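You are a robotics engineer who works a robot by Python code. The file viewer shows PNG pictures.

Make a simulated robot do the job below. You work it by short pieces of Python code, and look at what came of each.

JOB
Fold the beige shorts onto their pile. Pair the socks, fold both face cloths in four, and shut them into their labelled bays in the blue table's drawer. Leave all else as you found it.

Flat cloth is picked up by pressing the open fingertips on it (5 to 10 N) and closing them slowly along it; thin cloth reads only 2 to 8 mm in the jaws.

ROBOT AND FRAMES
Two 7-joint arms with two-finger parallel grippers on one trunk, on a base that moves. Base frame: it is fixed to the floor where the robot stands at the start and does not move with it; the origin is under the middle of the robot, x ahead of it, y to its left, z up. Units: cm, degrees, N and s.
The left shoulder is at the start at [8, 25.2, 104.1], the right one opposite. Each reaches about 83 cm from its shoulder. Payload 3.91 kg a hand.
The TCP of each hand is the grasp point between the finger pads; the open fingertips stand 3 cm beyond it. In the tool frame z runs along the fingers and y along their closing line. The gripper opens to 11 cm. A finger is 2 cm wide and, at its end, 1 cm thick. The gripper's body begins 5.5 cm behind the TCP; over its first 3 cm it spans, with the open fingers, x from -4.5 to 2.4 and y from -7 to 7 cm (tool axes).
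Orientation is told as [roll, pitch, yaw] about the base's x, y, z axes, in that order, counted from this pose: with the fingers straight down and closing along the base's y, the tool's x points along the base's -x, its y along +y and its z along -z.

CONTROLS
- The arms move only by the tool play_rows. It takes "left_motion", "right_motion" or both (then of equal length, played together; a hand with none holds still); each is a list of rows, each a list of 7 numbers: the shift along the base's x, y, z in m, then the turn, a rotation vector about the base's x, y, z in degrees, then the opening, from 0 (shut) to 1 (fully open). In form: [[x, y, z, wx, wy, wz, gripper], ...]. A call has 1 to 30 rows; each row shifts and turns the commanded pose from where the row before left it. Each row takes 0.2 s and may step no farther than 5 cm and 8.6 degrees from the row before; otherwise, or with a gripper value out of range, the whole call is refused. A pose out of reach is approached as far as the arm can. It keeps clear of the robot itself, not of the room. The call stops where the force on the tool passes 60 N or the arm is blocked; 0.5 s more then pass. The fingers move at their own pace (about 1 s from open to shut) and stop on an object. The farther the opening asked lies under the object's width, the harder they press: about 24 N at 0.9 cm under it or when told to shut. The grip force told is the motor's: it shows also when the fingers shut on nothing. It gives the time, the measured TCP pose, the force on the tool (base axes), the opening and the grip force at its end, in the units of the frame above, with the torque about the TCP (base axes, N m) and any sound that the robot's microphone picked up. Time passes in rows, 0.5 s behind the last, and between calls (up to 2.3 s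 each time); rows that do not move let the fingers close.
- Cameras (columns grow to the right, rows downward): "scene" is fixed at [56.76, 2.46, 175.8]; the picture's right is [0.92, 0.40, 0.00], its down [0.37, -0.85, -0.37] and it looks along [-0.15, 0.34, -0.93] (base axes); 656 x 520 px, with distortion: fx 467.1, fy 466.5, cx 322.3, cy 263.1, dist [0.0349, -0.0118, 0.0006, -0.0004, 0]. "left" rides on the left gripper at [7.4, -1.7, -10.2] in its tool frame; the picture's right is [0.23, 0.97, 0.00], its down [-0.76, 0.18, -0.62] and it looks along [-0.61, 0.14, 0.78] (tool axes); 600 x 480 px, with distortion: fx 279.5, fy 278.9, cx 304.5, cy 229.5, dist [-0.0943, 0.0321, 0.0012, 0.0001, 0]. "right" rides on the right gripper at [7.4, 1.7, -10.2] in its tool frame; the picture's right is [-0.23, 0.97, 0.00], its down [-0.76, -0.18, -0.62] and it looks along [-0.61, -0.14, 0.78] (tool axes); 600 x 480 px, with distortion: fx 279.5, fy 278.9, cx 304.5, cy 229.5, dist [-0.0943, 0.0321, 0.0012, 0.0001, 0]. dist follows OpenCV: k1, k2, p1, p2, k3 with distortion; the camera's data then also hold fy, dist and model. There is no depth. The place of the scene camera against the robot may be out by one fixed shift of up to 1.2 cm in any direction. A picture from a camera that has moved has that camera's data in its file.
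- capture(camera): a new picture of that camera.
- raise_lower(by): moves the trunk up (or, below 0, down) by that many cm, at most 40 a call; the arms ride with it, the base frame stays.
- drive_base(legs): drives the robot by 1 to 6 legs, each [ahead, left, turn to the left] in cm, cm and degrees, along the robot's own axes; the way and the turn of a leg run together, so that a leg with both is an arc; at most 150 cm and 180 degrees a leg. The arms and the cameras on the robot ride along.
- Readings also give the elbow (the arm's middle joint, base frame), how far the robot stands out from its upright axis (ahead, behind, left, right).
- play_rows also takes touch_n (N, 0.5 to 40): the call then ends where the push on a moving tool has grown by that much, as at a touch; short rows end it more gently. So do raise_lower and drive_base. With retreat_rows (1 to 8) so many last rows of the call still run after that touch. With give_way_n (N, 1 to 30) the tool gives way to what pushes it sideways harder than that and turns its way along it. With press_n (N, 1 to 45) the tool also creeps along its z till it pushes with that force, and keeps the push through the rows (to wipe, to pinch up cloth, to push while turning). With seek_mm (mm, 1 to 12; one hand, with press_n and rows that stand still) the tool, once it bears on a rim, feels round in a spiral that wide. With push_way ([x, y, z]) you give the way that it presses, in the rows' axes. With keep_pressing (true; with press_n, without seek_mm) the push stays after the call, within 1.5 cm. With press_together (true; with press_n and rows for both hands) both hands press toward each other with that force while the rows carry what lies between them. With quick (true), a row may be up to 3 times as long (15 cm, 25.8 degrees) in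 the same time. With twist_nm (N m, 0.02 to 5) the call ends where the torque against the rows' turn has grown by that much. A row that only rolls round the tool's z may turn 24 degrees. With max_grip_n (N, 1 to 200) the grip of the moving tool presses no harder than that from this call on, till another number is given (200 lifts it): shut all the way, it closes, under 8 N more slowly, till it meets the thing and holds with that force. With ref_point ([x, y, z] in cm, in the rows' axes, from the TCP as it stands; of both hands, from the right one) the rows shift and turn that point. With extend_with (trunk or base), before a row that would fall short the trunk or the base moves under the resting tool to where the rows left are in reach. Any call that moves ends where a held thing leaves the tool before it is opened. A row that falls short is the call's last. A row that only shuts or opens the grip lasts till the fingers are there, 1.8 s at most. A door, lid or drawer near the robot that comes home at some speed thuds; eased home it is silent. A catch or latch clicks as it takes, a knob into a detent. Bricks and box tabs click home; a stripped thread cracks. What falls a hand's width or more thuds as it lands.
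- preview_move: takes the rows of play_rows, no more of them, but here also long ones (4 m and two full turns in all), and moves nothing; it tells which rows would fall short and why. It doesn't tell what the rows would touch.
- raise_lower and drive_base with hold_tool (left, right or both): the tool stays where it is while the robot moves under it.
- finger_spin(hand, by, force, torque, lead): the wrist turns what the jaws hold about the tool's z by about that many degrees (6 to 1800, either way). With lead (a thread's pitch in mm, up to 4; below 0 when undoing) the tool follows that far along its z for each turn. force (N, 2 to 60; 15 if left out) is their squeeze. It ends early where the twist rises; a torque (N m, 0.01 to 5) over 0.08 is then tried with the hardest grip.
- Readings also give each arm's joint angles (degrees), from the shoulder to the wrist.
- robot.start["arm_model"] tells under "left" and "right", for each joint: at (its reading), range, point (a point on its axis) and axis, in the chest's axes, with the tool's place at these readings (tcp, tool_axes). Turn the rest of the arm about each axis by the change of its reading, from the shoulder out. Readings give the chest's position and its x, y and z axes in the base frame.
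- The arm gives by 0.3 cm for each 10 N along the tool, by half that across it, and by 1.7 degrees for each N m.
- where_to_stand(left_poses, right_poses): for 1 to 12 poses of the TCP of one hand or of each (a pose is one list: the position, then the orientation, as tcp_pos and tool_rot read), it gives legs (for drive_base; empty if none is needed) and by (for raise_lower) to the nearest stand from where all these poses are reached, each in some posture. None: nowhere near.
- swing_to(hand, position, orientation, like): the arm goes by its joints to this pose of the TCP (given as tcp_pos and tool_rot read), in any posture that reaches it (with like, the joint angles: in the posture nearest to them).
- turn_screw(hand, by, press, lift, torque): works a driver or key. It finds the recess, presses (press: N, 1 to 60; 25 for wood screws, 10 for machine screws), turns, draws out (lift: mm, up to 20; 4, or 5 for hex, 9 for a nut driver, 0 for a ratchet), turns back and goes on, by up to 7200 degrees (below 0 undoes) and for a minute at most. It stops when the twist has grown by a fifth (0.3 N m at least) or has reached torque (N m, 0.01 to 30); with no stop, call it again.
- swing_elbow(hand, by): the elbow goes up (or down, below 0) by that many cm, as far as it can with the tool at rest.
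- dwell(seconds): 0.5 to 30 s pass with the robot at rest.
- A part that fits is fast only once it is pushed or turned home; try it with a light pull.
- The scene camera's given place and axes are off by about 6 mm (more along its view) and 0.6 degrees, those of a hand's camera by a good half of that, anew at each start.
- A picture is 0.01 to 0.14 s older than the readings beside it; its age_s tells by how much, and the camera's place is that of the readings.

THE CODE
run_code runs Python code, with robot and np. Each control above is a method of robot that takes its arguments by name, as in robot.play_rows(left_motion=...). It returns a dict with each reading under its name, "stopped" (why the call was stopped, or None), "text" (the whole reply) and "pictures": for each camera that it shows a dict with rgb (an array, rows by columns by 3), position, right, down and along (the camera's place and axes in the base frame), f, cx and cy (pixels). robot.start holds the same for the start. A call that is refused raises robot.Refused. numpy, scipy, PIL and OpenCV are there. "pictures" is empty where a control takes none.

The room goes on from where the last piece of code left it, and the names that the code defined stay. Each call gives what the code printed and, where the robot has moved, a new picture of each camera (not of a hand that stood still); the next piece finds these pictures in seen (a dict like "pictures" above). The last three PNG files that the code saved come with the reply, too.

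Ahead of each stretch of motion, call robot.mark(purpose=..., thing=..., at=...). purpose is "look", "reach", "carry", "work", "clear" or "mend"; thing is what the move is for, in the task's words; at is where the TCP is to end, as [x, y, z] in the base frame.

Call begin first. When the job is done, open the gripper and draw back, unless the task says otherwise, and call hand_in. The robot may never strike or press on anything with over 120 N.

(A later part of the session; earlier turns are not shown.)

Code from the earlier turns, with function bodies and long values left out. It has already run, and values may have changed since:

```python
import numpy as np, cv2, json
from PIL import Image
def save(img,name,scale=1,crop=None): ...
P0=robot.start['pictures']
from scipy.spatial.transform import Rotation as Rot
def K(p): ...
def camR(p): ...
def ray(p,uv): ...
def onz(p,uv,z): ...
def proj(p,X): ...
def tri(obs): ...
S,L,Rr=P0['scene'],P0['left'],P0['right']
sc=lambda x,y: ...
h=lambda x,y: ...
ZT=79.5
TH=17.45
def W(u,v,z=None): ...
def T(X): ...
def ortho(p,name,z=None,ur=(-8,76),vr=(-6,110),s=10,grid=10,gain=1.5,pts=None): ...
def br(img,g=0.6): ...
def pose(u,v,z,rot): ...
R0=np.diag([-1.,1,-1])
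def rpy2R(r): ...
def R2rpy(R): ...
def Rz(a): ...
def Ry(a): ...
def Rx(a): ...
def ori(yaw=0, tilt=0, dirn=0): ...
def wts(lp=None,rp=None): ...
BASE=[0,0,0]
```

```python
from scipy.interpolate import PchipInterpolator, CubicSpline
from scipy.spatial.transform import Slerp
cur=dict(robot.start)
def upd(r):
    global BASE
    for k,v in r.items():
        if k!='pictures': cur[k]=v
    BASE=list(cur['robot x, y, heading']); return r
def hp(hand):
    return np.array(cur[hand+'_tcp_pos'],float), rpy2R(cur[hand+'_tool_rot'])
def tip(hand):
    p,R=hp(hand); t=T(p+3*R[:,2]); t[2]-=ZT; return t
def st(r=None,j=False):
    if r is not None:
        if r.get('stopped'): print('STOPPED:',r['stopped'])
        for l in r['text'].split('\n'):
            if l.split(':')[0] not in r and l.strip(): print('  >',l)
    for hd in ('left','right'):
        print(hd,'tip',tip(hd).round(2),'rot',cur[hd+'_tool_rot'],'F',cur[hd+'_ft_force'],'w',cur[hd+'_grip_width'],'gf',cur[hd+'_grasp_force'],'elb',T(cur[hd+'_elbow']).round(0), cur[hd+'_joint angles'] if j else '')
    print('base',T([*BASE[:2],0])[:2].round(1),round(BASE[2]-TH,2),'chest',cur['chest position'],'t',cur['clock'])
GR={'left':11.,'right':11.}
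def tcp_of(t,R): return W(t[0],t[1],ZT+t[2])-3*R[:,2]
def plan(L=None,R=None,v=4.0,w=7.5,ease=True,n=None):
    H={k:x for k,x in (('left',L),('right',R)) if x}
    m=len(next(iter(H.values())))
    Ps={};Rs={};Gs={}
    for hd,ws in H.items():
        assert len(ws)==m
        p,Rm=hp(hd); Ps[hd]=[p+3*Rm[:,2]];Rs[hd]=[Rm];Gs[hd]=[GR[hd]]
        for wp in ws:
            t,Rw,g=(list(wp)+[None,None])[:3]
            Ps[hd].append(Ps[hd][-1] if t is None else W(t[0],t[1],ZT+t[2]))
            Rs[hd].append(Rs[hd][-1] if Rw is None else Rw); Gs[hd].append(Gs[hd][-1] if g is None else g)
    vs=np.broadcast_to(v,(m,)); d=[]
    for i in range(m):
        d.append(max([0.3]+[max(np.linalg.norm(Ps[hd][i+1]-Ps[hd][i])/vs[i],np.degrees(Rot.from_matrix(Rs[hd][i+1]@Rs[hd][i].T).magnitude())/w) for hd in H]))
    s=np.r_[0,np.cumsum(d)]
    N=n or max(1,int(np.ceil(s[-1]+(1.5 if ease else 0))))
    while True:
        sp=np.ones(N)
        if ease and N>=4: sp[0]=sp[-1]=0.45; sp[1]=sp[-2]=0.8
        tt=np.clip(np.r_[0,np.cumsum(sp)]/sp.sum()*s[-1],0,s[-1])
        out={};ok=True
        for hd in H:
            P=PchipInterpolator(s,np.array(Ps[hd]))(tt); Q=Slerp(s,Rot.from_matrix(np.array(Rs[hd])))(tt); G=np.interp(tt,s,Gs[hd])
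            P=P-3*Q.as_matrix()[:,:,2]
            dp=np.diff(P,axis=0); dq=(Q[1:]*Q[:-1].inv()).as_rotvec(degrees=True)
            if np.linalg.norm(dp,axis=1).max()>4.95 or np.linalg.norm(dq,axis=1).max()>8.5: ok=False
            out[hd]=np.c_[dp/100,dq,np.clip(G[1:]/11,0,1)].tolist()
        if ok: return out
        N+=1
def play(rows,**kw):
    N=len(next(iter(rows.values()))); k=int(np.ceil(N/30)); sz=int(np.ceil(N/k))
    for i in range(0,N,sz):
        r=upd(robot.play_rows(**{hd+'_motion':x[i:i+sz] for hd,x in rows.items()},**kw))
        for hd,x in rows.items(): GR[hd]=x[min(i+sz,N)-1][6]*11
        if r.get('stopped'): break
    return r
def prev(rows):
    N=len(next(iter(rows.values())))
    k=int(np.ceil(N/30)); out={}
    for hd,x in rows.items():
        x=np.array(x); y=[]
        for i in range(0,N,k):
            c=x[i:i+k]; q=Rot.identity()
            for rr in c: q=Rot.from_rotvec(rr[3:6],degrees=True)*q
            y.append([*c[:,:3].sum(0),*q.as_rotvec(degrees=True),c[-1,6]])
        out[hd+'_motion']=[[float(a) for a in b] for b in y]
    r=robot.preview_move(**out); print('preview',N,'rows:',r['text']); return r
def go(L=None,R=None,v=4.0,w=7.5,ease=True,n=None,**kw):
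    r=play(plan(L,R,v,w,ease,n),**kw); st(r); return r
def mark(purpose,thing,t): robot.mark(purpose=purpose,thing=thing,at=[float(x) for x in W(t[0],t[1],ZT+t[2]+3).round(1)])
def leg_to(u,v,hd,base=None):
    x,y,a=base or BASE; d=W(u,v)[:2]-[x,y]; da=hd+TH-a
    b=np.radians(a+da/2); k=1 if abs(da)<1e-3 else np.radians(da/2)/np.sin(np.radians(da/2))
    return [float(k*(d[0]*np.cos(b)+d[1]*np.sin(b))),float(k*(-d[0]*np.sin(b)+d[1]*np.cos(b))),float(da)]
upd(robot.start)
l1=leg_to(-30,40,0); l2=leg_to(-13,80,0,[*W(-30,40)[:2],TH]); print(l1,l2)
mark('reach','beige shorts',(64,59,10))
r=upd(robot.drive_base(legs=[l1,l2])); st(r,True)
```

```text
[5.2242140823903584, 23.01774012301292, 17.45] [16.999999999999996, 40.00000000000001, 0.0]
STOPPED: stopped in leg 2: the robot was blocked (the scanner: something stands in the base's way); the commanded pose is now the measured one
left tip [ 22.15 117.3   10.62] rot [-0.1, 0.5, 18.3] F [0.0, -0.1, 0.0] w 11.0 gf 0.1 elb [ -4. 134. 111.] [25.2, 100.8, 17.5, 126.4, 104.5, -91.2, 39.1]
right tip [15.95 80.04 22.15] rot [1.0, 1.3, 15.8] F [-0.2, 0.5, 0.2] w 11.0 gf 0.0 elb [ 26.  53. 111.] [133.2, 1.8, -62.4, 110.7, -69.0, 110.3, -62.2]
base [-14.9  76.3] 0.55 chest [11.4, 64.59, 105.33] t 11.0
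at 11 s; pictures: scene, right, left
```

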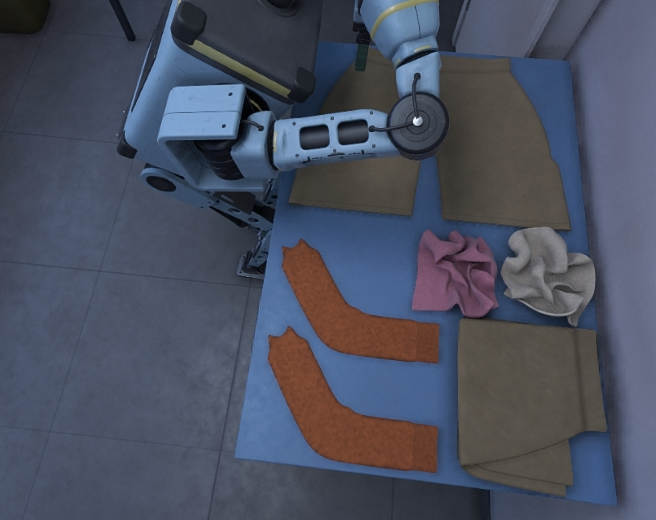

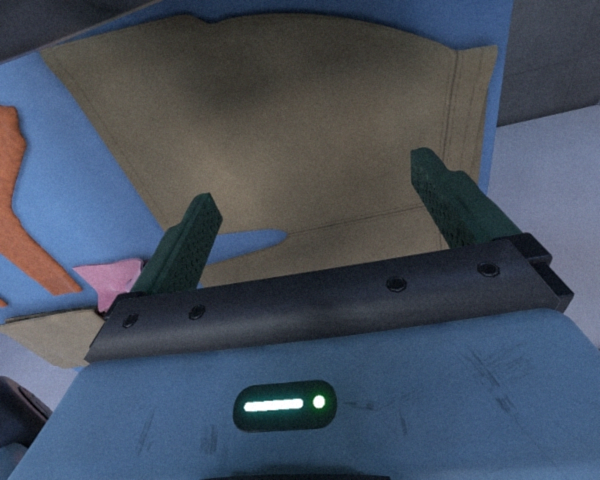

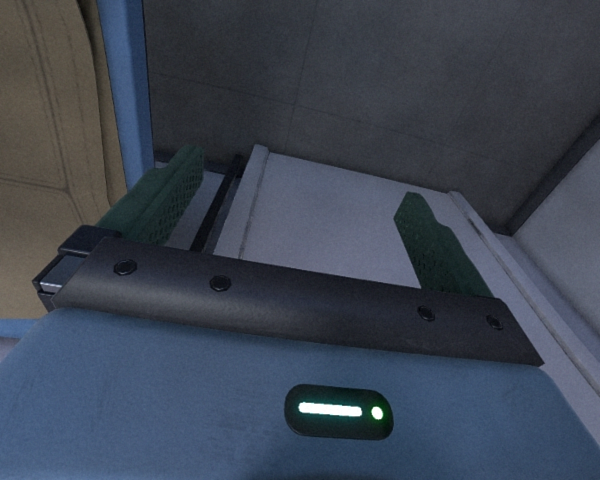

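```python
P1=dict(seen)
save(br(P1['right']['rgb'],0.7),'r1.png',2)
a=ortho(P1['right'],None,ur=(-4,72),vr=(30,110),s=10,grid=5,gain=1.8)
b=ortho(P1['left'],None,ur=(-4,72),vr=(80,110),s=10,grid=5,gain=1.8)
Image.fromarray(np.vstack([b,a])).save('o1.png')
a=ortho(P0['left'],'o2.png',ur=(-4,72),vr=(10,90),s=10,grid=5,gain=1.3)
```

```text
at 11 s; pictures: r1.png, o1.png, o2.png
```

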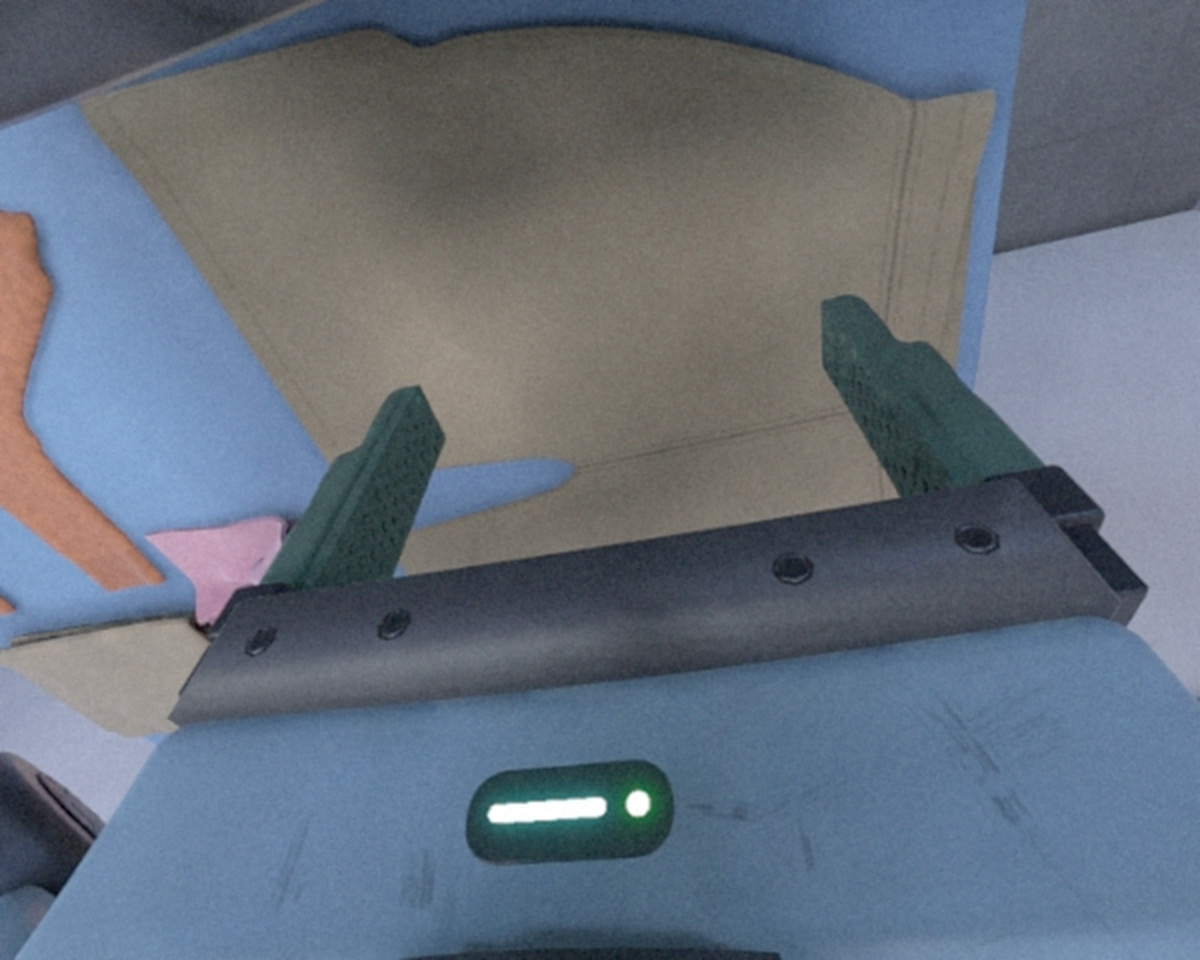

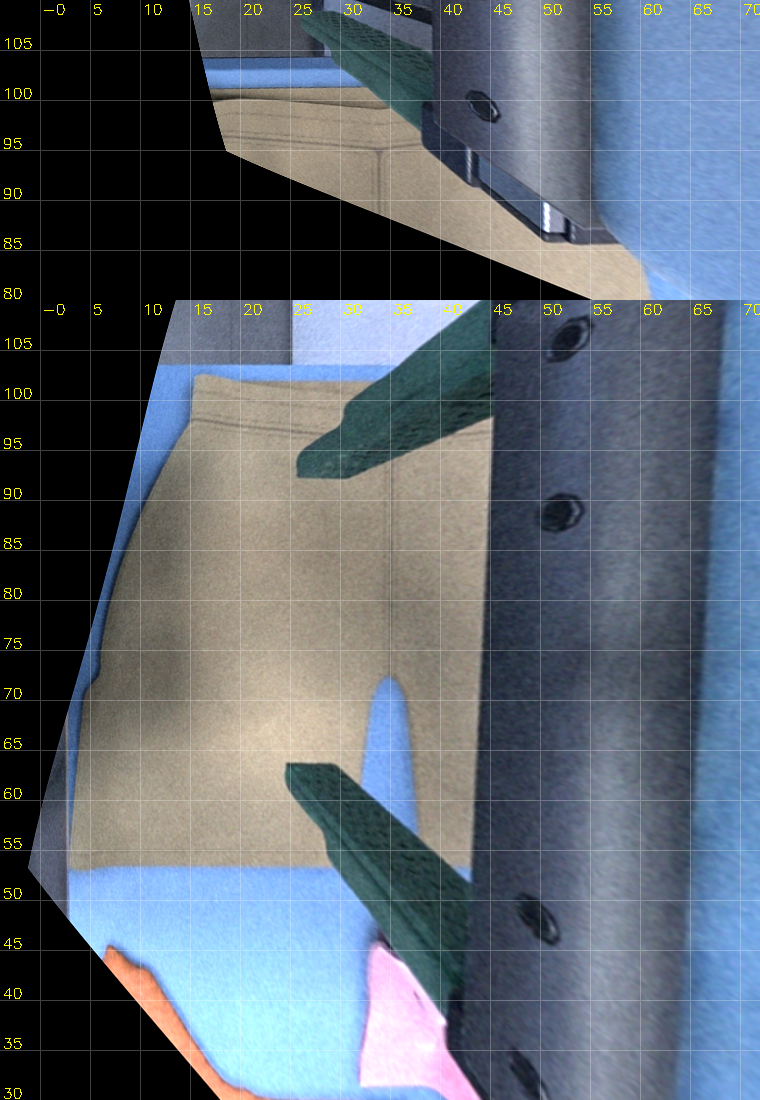

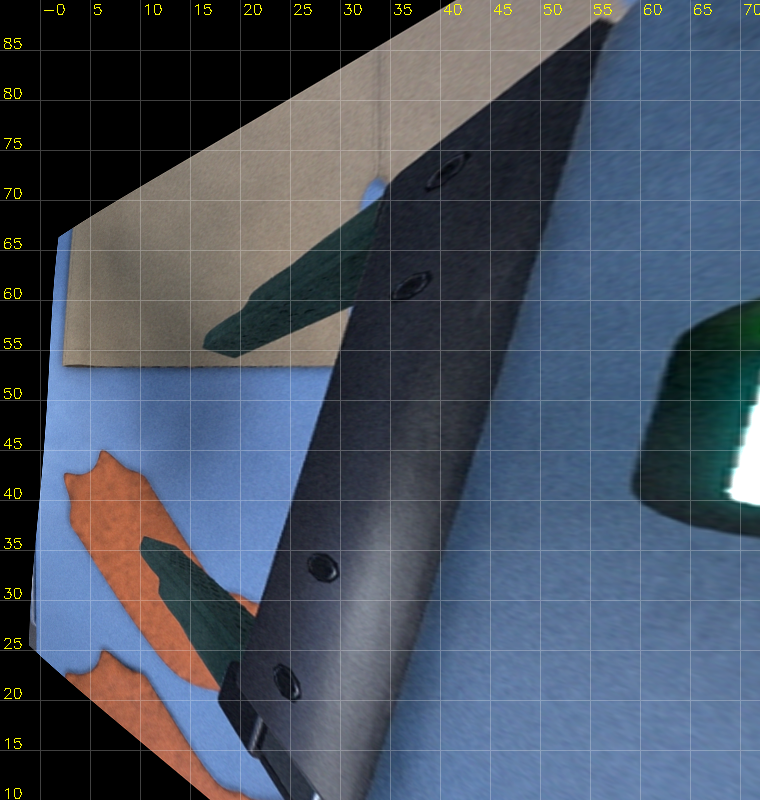

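```python
from scipy.optimize import least_squares
R1,L1=P1['right'],P1['left']
save(br(P1['scene']['rgb']),'s1.png',6,(270,170,350,270))
OBS=[ # (height over table, [(cam name, picture, uv)])
 (0.3,[('scene',S,sc(362,66)),('right',R1,h(994,91))]),
 (0.3,[('scene',S,sc(355,100)),('right',R1,h(915,98))]),
 (0.3,[('scene',S,sc(545,331)),('right',R1,h(577,468)),('left',L,h(1015,590))]),
 (0.2,[('scene',S,sc(499,753)),('right',R1,h(146,537))]),
 (0.3,[('scene',S,sc(568,892)),('right',R1,h(107,589))]),
 (0.3,[('scene',S,sc(570,790)),('right',R1,h(164,580))]),
 (0.3,[('scene',S,(288.7,202.8)),('right',R1,h(78,103)),('left',L,h(818,47))]),
 (0.3,[('scene',S,sc(163,589)),('left',L,h(513,76))]),
 (0.3,[('scene',S,sc(127,820)),('left',L,h(10,136)),('right',Rr,h(846,273))]),
 (0.3,[('scene',S,sc(180,797)),('left',L,h(129,231)),('right',Rr,h(898,302))]),
 (0.0,[('scene',S,sc(40,1138)),('right',Rr,h(527,402))]),
 (0.3,[('scene',S,sc(553,137)),('left',L1,(67,191))]),
]
def adj(p,x):
    q=dict(p); Rm=camR(p); R2=Rot.from_rotvec(x[3:6],degrees=True).as_matrix()@Rm
    q['position']=np.array(p['position'])+Rm.T@x[:3]; q['right'],q['down'],q['along']=R2; return q
def fit(OBS,zprior=(79.5,2.0)):
    ix={'scene':0,'left':6,'right':12}
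    def res(x):
        r=[];z=x[18]
        for i,(hh,ob) in enumerate(OBS):
            X=[x[19+2*i],x[20+2*i],z+hh]
            for n,p,uv in ob: r+=list((proj(adj(p,x[ix[n]:ix[n]+6]),X)[0]-uv)/(0.8 if n=='scene' else 2.5))
        r+=list(x[:3]/1.0)+list(x[3:6]/0.6)+list(x[6:9]/0.4)+list(x[9:12]/0.4)+list(x[12:15]/0.4)+list(x[15:18]/0.4)+[(z-zprior[0])/zprior[1]]
        return np.array(r)
    x0=np.r_[np.zeros(18),zprior[0],np.concatenate([onz(ob[0][1],ob[0][2],zprior[0])[:2] for _,ob in OBS])]
    s=least_squares(res,x0,loss='soft_l1'); print(s.x[:18].reshape(3,6).round(2),s.x[18],np.abs(s.fun).max().round(1),np.std(s.fun).round(2))
    return {n:s.x[i:i+6] for n,i in ix.items()},s.x[18]
CAL,zt=fit(OBS)
S2=adj(S,CAL['scene'])
for n,uv in dict(NL=sc(217,51),FL=sc(911,105),FR=sc(1031,1262),NR=sc(40,1138)).items(): print(n,T(onz(S2,uv,zt)).round(1))
```

```text
[[-0.22  0.55  1.01  0.33 -0.07  0.13]
 [ 0.05  0.57  0.04  0.19  0.03  0.02]
 [-0.13 -0.2  -0.09  0.08  0.12  0.27]] 79.62666968325738 1.4 0.37
NL [1.000e-01 1.027e+02 7.960e+01]
FL [ 69.7 103.   79.6]
FR [69.7 -0.6 79.6]
NR [ 0.3 -0.7 79.6]
at 11 s; pictures: s1.png
```

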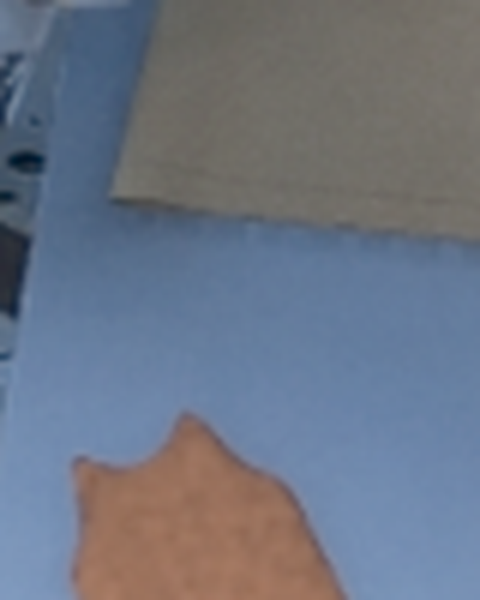

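```python
ZT=79.6
def cam(n,src=None):
    p=(src or seen)[n]; return adj(p,CAL[n])
def px(p,uv,hh=0.3): return T(onz(p,uv,ZT+hh))[:2].round(1)
for n,uv in dict(wN=sc(362,66),wNn=sc(355,100),wF=sc(753,100),wFn=sc(755,132),crotch=sc(545,331),hemF=sc(914,547),hemFi=sc(580,518),hemNi=sc(500,509),hemN=(288.7,202.8),notchF=sc(862,357),wmid=sc(555,86)).items(): print(n,px(S2,uv))
ortho(S2,'o0.png',grid=5);
rows=plan(L=[((40,102,9),ori(0,12),7),((52.8,98.3,4),ori(0,18),5)],R=[((42,66,14),ori(0,18),7),((64.3,57.6,4),ori(0,30),5)])
prev(rows);
```

```text
wN [ 15.  102.1]
wNn [14.6 97.6]
wF [ 54.1 101.8]
wFn [54.1 97.8]
crotch [34.4 72.3]
hemF [66.2 53.7]
hemFi [38.  53.4]
hemNi [31.1 53.5]
hemN [ 2.9 53.6]
notchF [63.  72.6]
wmid [ 34.4 101.6]
preview 16 rows: every row is in reach
at 11 s; pictures: scene, o0.png
```

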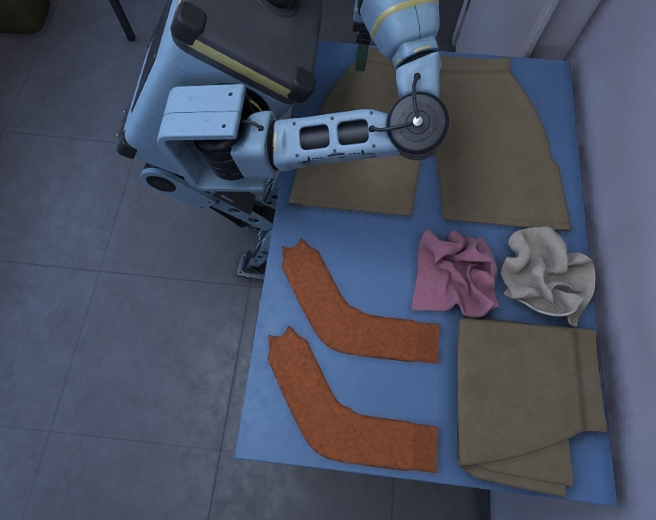

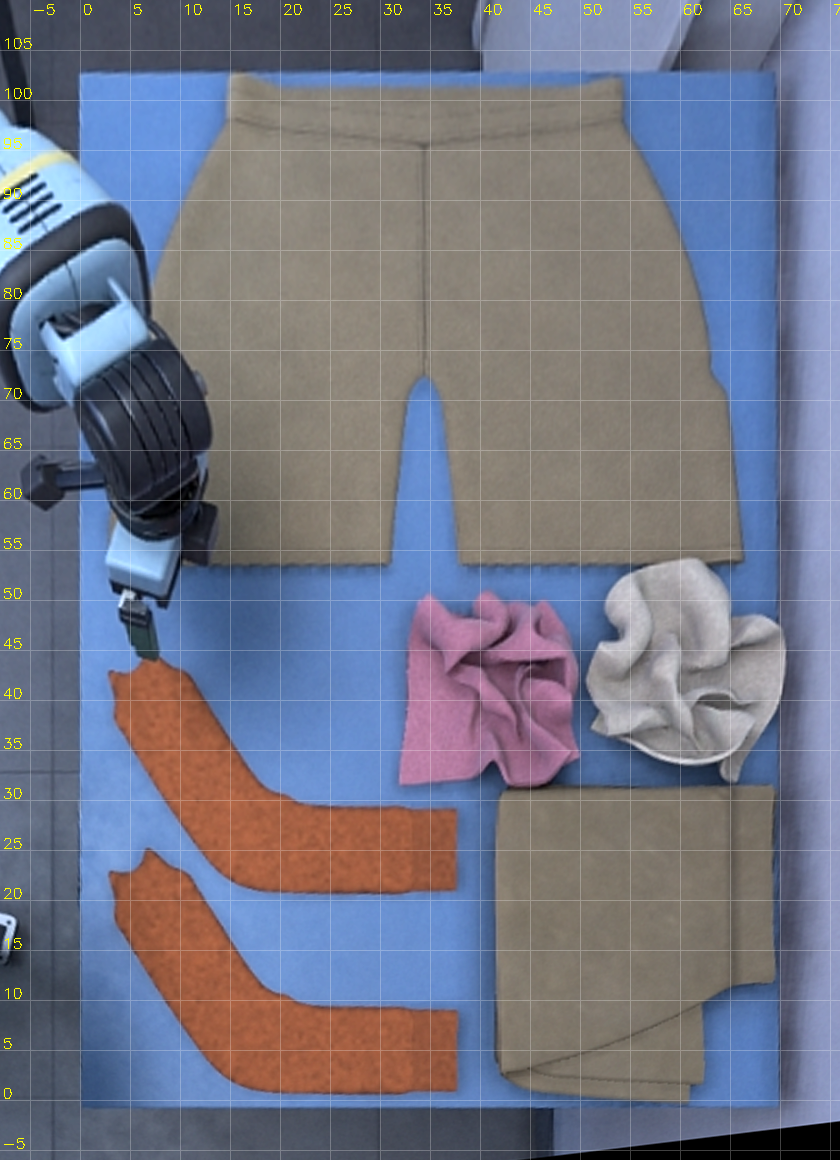

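```python
mark('reach','beige shorts',(64.3,57.6,0))
r=play(rows); st(r,True)
```

```text
left tip [52.77 98.33  3.98] rot [0.2, -17.7, 17.2] F [0.0, 0.1, 0.0] w 5.0 gf 0.2 elb [ 22. 118. 107.] [-50.0, 146.9, 79.7, 79.0, 83.7, -72.2, 46.8]
right tip [64.27 57.64  3.97] rot [0.1, -30.0, 17.6] F [-0.9, 1.2, -0.6] w 5.12 gf 0.1 elb [ 26.  43. 104.] [122.4, 19.7, -91.3, 52.6, -107.6, 63.5, -142.1]
base [-14.9  76.3] 0.55 chest [11.4, 64.6, 105.33] t 15.2
at 15 s; pictures: scene, right, left
```

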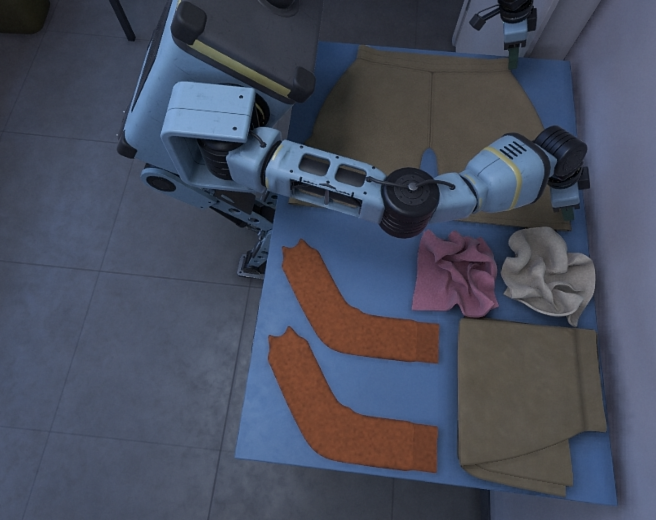

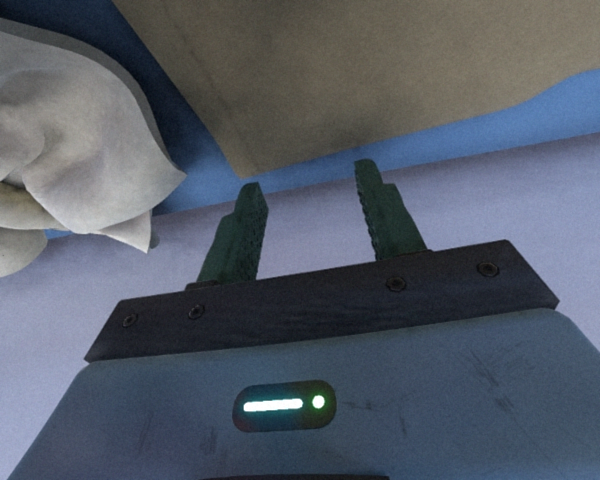

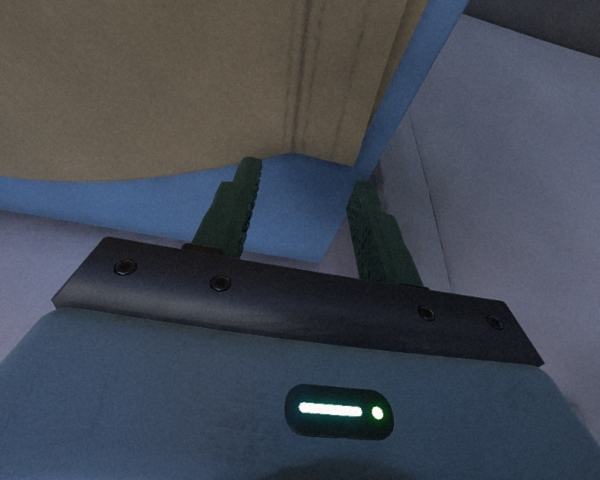

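```python
def fingers(hand,t=None,Rm=None,w=None):
    p,Rc=hp(hand); Rm=Rc if Rm is None else Rm; w=cur[hand+'_grip_width'] if w is None else w
    c=p+3*Rc[:,2] if t is None else W(t[0],t[1],ZT+t[2])
    return [[c+Rm@np.array([x,s*(w/2+y),0]) for x,y in ((-1,0),(1,0),(1,1),(-1,1))] for s in (-1,1)]
def over(n,name,polys,scale=2,crop=None,g=0.65,raw=False):
    p=seen[n] if raw else cam(n); im=cv2.resize(br(p['rgb'],g),None,fx=scale,fy=scale,interpolation=cv2.INTER_CUBIC)
    cols=[(255,0,0),(0,255,0),(255,255,0),(0,255,255)]
    for i,ps in enumerate(polys):
        for q in ps: cv2.polylines(im,[np.round((proj(p,q)+0.5)*scale-0.5).astype(np.int32)],True,cols[i%4],1)
    if crop: im=im[crop[1]*scale:crop[3]*scale,crop[0]*scale:crop[2]*scale]
    Image.fromarray(im).save(name)
over('left','l1.png',[fingers('left'),fingers('left',(52.8,98.3,0.5))],3,(100,40,500,300))
over('right','r1.png',[fingers('right'),fingers('right',(64.3,57.6,0.5))],3,(100,40,500,300))
print(px(cam('right'),(241,178),0.4),px(cam('left'),(354,166),0.5),px(cam('left'),(292,152),0.5))
print(px(seen['right'],(241,178),0.4),px(seen['left'],(354,166),0.5),px(seen['left'],(292,152),0.5))
```

```text
[66.6 52.9] [ 54.3 101.8] [54.3 97.6]
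[66.9 52.9] [ 53.5 101.5] [53.5 97.4]
at 15 s; pictures: l1.png, r1.png
```

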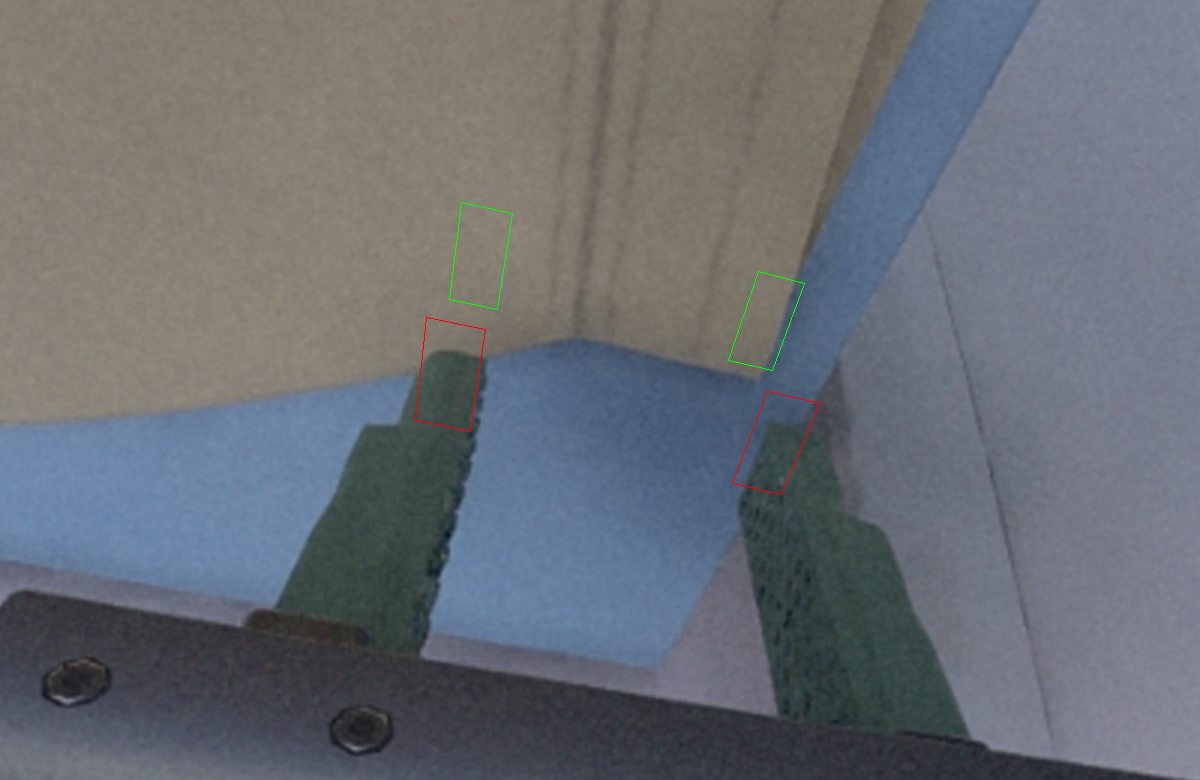

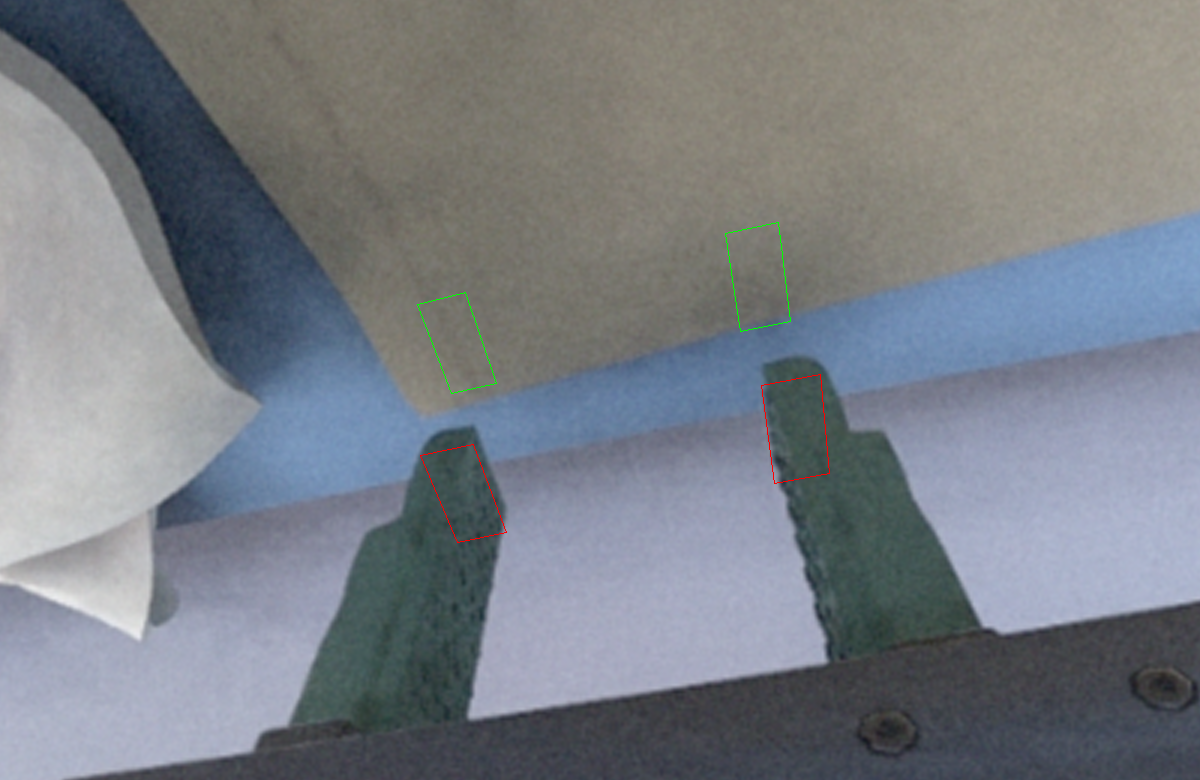

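```python
CAL['left']=np.zeros(6);CAL['right']=np.zeros(6)
go(L=[((52.6,98.0,1.4),None,5)],R=[((65.2,56.8,1.6),None,5)],v=1.5)
def still(hands,gs): return {hd:[[0,0,0,0,0,0,float(g)/11] for g in (gs[hd] if isinstance(gs,dict) else gs)] for hd in hands}
r=play(still(['left','right'],[5]*4),press_n=7,push_way=[0,0,-1]); st(r); print(r['text'])
```

```text
left tip [52.6  97.96  1.41] rot [0.1, -17.7, 17.2] F [0.0, 0.0, 0.0] w 5.0 gf 0.1 elb [ 22. 118. 105.] 
right tip [65.19 56.77  1.61] rot [0.1, -29.9, 17.5] F [-0.7, 1.1, -0.5] w 5.03 gf 0.1 elb [ 26.  44. 102.] 
base [-14.9  76.3] 0.55 chest [11.41, 64.59, 105.22] t 17.5
left tip [52.54 97.96  0.62] rot [0.2, -17.9, 17.2] F [-0.3, 0.8, 5.0] w 5.0 gf 0.1 elb [ 22. 118. 104.] 
right tip [65.21 56.78  1.33] rot [0.0, -30.3, 17.6] F [-0.9, 0.1, 7.2] w 5.03 gf 0.0 elb [ 26.  44. 102.] 
base [-14.9  76.3] 0.55 chest [11.32, 64.55, 105.24] t 18.7
clock: 18.7
left_tcp_pos: [62.17, 103.22, 83.07]
left_tool_rot: [0.2, -17.9, 17.2]
left_ft_force: [-0.3, 0.8, 5.0]
left_mean force: [-0.13, 0.01, 1.51]
left_moment: [0.04, -0.01, 0.0]
left_grip_width: 5.0
left_grasp_force: 0.1
left_joint angles: [-55.6, 146.9, 83.0, 79.4, 78.6, -71.6, 48.0]
left_elbow: [28.3, 113.09, 104.29]
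right_tcp_pos: [86.04, 67.56, 83.52]
right_tool_rot: [0.0, -30.3, 17.6]
right_ft_force: [-0.9, 0.1, 7.2]
right_mean force: [-0.91, 0.72, 4.05]
right_moment: [-0.12, -0.21, -0.09]
right_grip_width: 5.03
right_grasp_force: 0.0
right_joint angles: [120.0, 18.1, -91.3, 47.4, -107.6, 60.2, -145.1]
right_elbow: [54.09, 44.1, 102.1]
left joints allow a turn about the tool's z of: [220.0, -120.0]
right joints allow a turn about the tool's z of: [330.0, -20.0]
trunk travel left (down, up): [-30.4, 21.0]
robot x, y, heading: [5.21, 62.58, 18.0]
stands out: [80.0, 32.0, 48.0, 39.0]
chest position: [11.32, 64.55, 105.24]
chest axes: [[0.7934, 0.2597, -0.5505], [-0.3111, 0.9504, 0.0], [0.5232, 0.1713, 0.8348]]
stops so far: 1
at 19 s; pictures: scene, right, left
```

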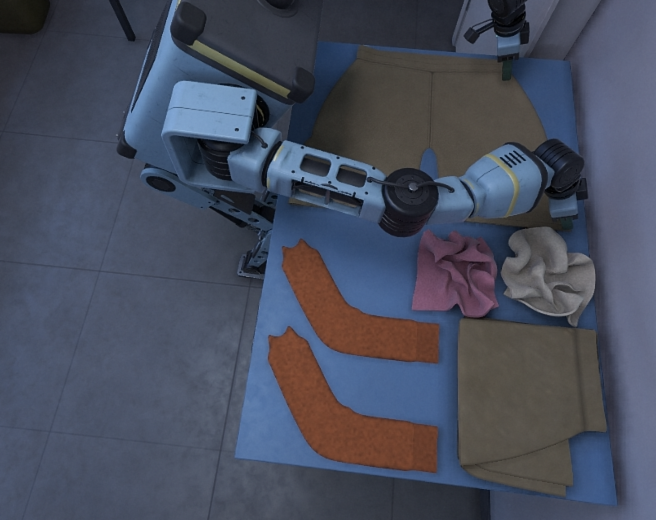

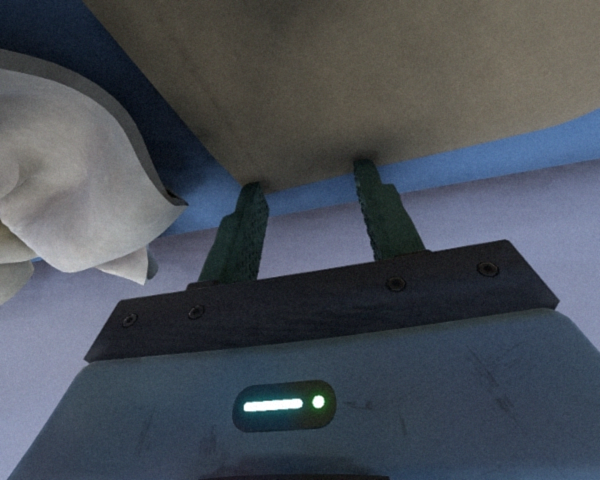

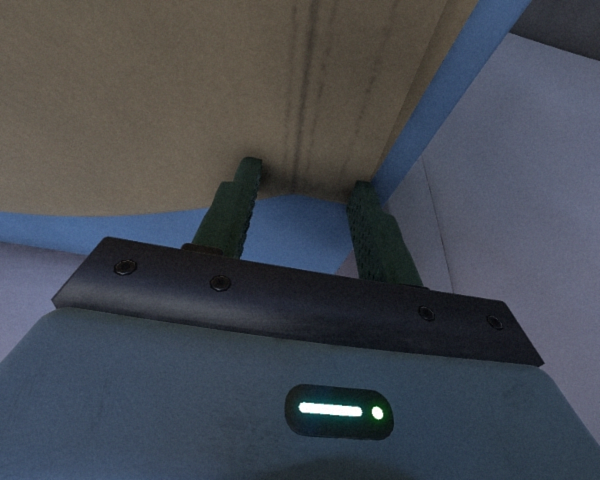

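```python
gs=[5,5]+list(np.linspace(4.5,0,10))+[0,0]
r=play(still(['left','right'],gs),press_n=7,push_way=[0,0,-1]); st(r)
mark('work','beige shorts',(58,56.8,8))
go(L=[((50.5,98.0,4.5),ori(0,17),0)],R=[((62,56.8,7),ori(0,27),0)],v=2.0)
```

```text
left tip [52.56 97.8   0.6 ] rot [-0.4, -18.4, 17.4] F [0.8, -0.7, 7.0] w 0.7 gf 5.6 elb [ 22. 118. 104.] 
right tip [65.15 56.82  1.35] rot [-0.2, -30.2, 17.6] F [-3.1, 1.5, 6.9] w 0.65 gf 4.7 elb [ 26.  44. 102.] 
base [-14.9  76.3] 0.55 chest [11.3, 64.54, 105.23] t 28.3
left tip [50.48 98.09  4.03] rot [0.5, -16.5, 17.4] F [1.2, -2.1, -0.1] w 0.28 gf 23.8 elb [ 21. 119. 107.] 
right tip [62.02 56.72  6.47] rot [0.3, -26.8, 17.3] F [-1.8, 2.8, -1.0] w 0.57 gf 3.1 elb [ 25.  41. 105.] 
base [-14.9  76.3] 0.55 chest [11.39, 64.56, 105.45] t 29.7
at 30 s; pictures: scene, right, left
```

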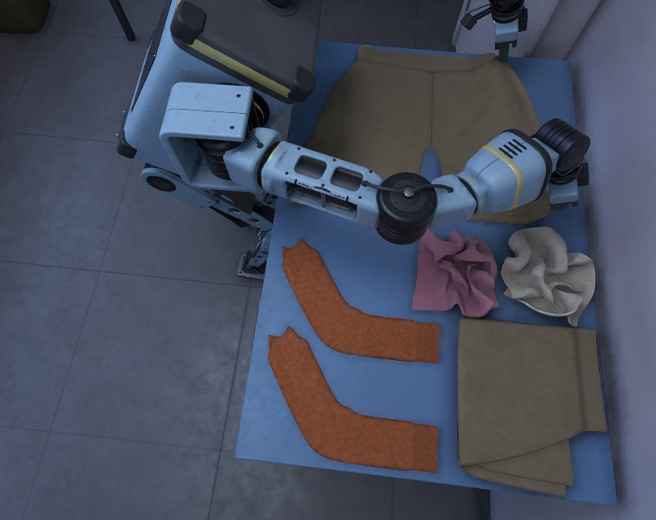

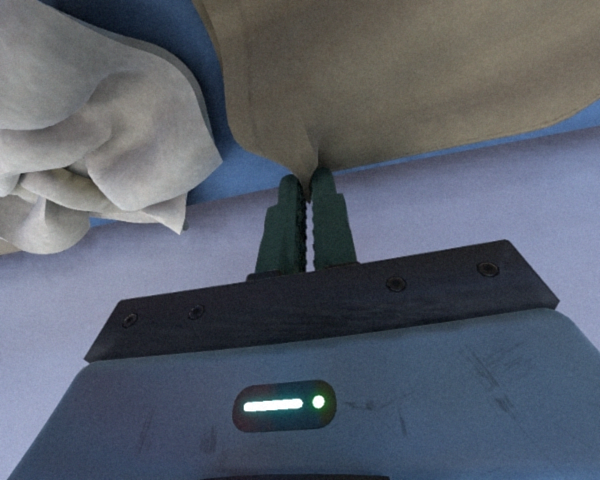

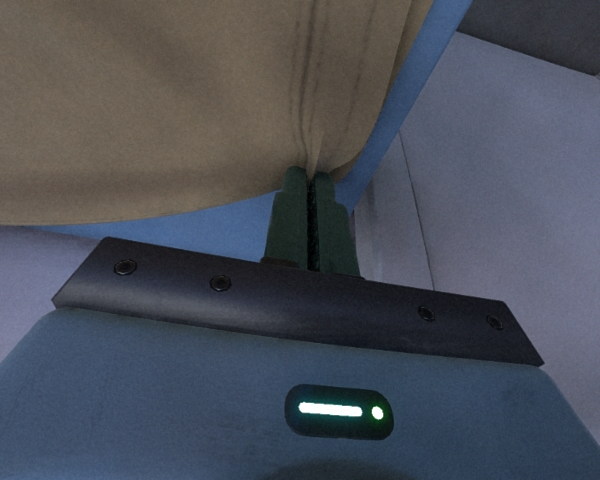

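```python
r=play(still(['left','right'],[0])); st(r)
rows=plan(L=[((47.5,97.6,8.5),ori(0,17),0),((44,97.3,11.5),ori(0,20),0)],R=[((56.5,57.2,15),ori(0,24),0),((49,57.4,22),ori(0,22),0)],v=2.5)
prev(rows);
```

```text
left tip [50.51 98.12  4.03] rot [0.5, -16.6, 17.4] F [1.1, -2.1, -0.1] w 0.28 gf 24.7 elb [ 21. 119. 107.] 
right tip [62.04 56.75  6.46] rot [0.3, -26.8, 17.3] F [-2.0, 3.0, -1.0] w 0.57 gf 3.2 elb [ 25.  41. 105.] 
base [-14.9  76.3] 0.55 chest [11.39, 64.58, 105.45] t 30.3
preview 10 rows: every row is in reach
at 30 s; pictures: scene
```

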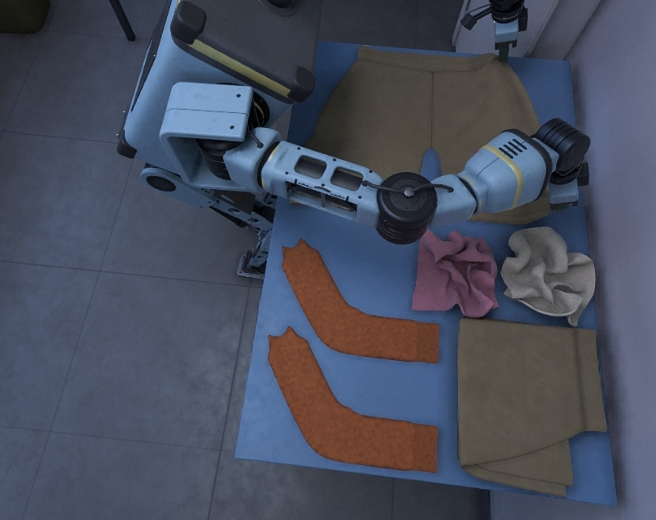

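```python
mark('work','beige shorts',(4.2,57,1.5))
r=play(rows); st(r,True)
```

```text
left tip [44.04 97.36 11.41] rot [0.1, -20.0, 17.6] F [0.3, -0.2, -0.1] w 0.28 gf 24.3 elb [ 18. 122. 110.] [-42.7, 137.1, 84.7, 103.5, 83.4, -81.8, 60.8]
right tip [48.93 57.46 21.96] rot [-0.1, -22.2, 17.5] F [-0.8, 1.6, -1.2] w 0.55 gf 2.3 elb [ 21.  35. 113.] [140.2, 34.7, -84.2, 86.8, -94.8, 92.6, -127.6]
base [-14.9  76.3] 0.55 chest [11.41, 64.62, 105.27] t 32.8
at 33 s; pictures: scene, right, left
```

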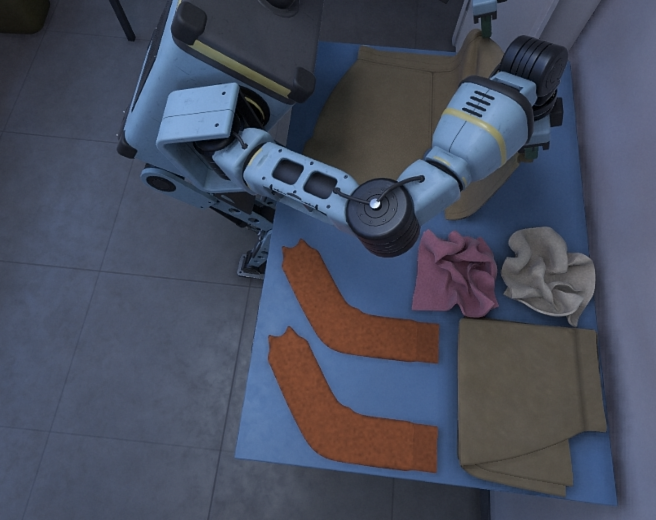

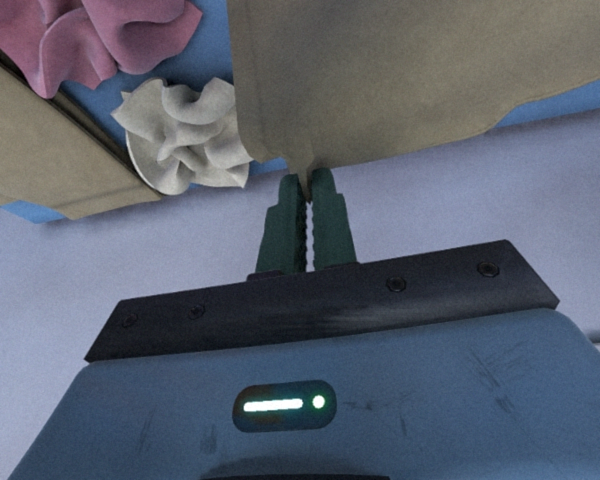

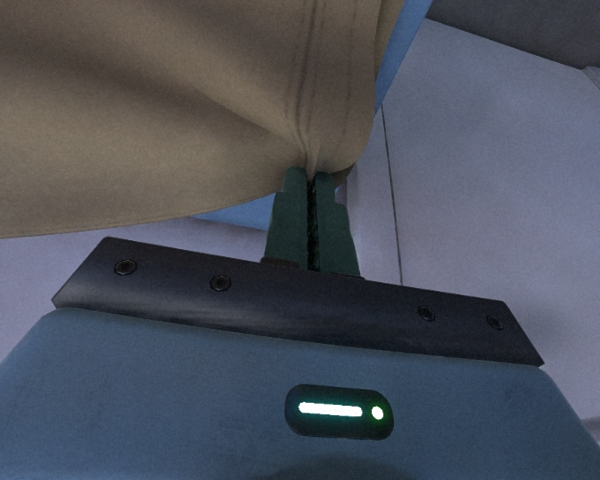

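```python
r=upd(robot.drive_base(legs=[[-21.5,0.2,0]])); st(r,True)
```

```text
left tip [22.74 97.38 11.43] rot [0.1, -19.9, 17.7] F [0.3, -0.3, -0.4] w 0.28 gf 24.1 elb [ -3. 122. 110.] [-42.7, 137.1, 84.7, 103.5, 83.4, -81.8, 60.8]
right tip [27.83 57.48 21.92] rot [-0.1, -21.9, 17.6] F [-1.0, 1.8, -1.0] w 0.55 gf 2.7 elb [  0.  35. 113.] [140.2, 34.5, -84.2, 86.3, -94.6, 92.8, -128.0]
base [-36.4  75.8] 0.65 chest [-8.81, 58.21, 105.28] t 35.7
at 36 s; pictures: scene, right, left
```

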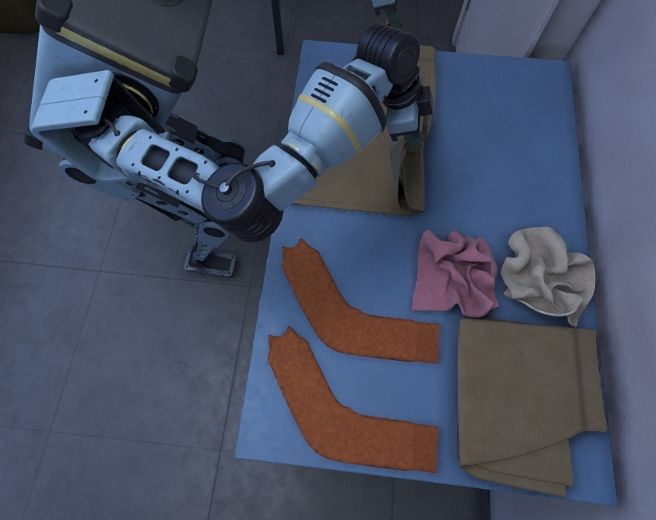

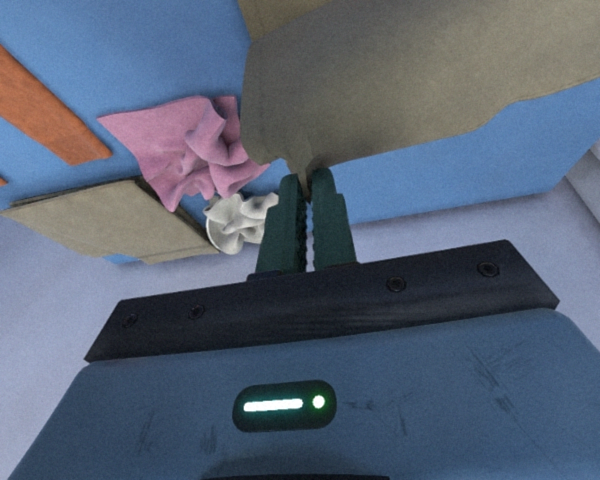

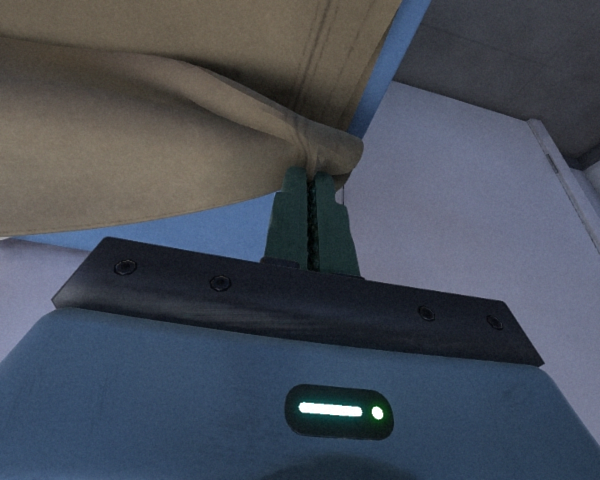

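```python
rows=plan(L=[((20,97.5,8),ori(0,28),0),((17.3,97.6,4.0),ori(0,38),0)],R=[((15,57.3,15.5),ori(0,26),0),((5.3,57.1,5.0),ori(0,31),0)],v=2.5)
p=prev(rows)
if 'every row' in p['text']:
    r=play(rows); st(r,True)
    ortho(cam('scene'),'o0.png',ur=(-6,50),vr=(45,110),s=14,grid=5);
```

```text
preview 13 rows: right hand would fall short: row 11, 12, 13 (row 11: joint 4 at its end (1 is at the shoulder); short by 1.3 cm and 1.0 degrees; the last pose is in reach with the trunk moved by 10.0 cm; with extend_with the robot looks for a place from which the rows are in reach)
at 36 s; pictures: scene
```

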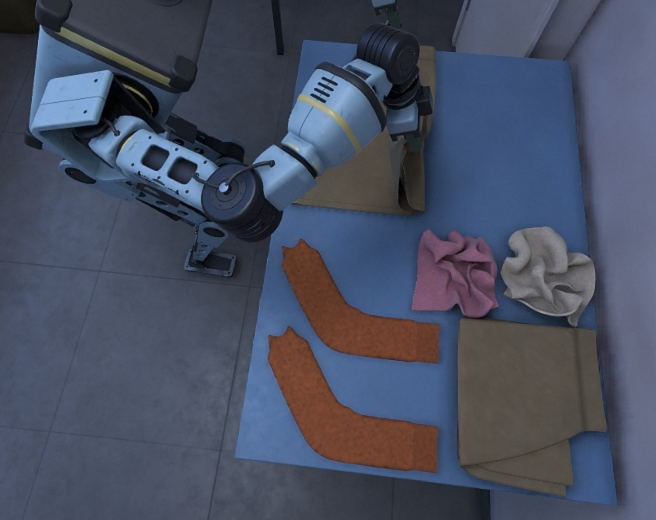

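```python
for t in (10,15,20,25):
    rows=plan(L=[((20,97.5,8),ori(0,28),0),((16.3,97.6,1.5),ori(0,40),0)],R=[((15,57.3,15.5),ori(0,22),0),((3.8,57.1,1.5),ori(0,t),0)],v=2.5)
    print(t);p=prev(rows)
AM=robot.start['arm_model']
def fk(hand,q):
    m=AM[hand]; pts=np.array(m['point']+[m['tcp']],float); ax=np.array(m['axis'],float); ax/=np.linalg.norm(ax,axis=1)[:,None]
    Rm=np.eye(3); t=np.zeros(3); out=[]
    for i in range(7):
        Ri=Rot.from_rotvec(ax[i]*np.radians(q[i]-m['at'][i])).as_matrix()
        out.append(Rm@pts[i]+t); t=t+Rm@(pts[i]-Ri@pts[i]); Rm=Rm@Ri
    return np.array(out+[Rm@pts[7]+t]), Rm@np.array(m['tool_axes']).T
for q4 in (2,20,60,100,144):
    q=list(cur['right_joint angles']); q[3]=q4; P,_=fk('right',q); print(q4,np.linalg.norm(P[5]-P[1]).round(1))
C=np.array(cur['chest axes']).T; P,Rm=fk('right',cur['right_joint angles']); print(C@P[-1]+cur['chest position'],cur['right_tcp_pos'],T(C@P[1]+cur['chest position']))
```

```text
10
preview 15 rows: every row is in reach
15
preview 15 rows: every row is in reach
20
preview 15 rows: right hand would fall short: row 14, 15 (row 14: joint 4 at its end (1 is at the shoulder); short by 1.1 cm and 0.0 degrees; the last pose is in reach with the trunk moved by 5.0 cm; with extend_with the robot looks for a place from which the rows are in reach)
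25
preview 15 rows: right hand would fall short: row 13, 14, 15 (row 13: joint 4 at its end (1 is at the shoulder); short by 1.8 cm and 0.0 degrees; the last pose is in reach with the trunk moved by 10.0 cm; with extend_with the robot looks for a place from which the rows are in reach)
2 64.1
20 64.1
60 58.4
100 45.8
144 25.6
[ 50.51360036  57.17620605 104.29828369] [50.54, 57.15, 104.3] [-27.58524759  51.11894718 104.1774    ]
at 36 s; pictures: scene
```

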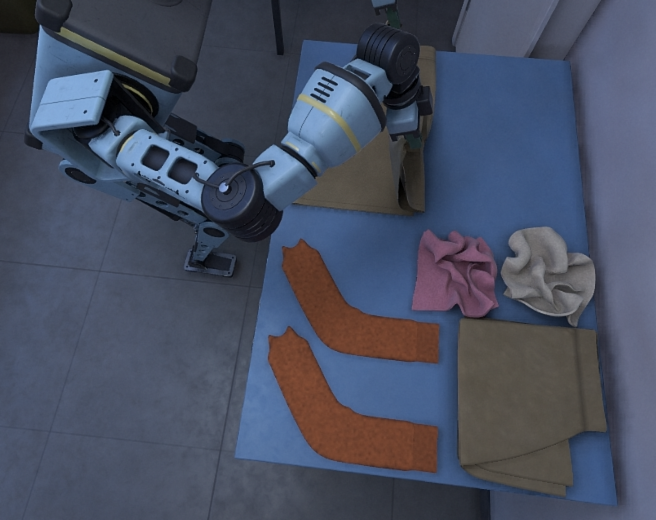

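```python
rows=plan(L=[((20,97.5,8),ori(0,28),0),((16.8,97.7,3.0),ori(0,36),0)],R=[((15,57.3,15.5),ori(0,20),0),((4.6,57.0,3.5),ori(0,15),0)],v=2.5)
r=play(rows); st(r,True)
```

```text
left tip [16.68 97.57  3.03] rot [-0.2, -35.8, 17.4] F [-0.1, -3.3, -0.2] w 0.3 gf 23.6 elb [ -6. 126. 107.] [-48.7, 128.0, 73.2, 129.9, 50.5, -73.0, 85.8]
right tip [ 4.52 57.16  3.51] rot [0.4, -15.3, 17.3] F [-0.1, 4.9, -0.5] w 0.33 gf 23.7 elb [ -5.  26. 105.] [125.1, 53.7, -91.8, 141.3, -105.0, 88.2, -91.2]
base [-36.4  75.8] 0.65 chest [-8.89, 58.18, 105.41] t 39.6
at 40 s; pictures: scene, right, left
```

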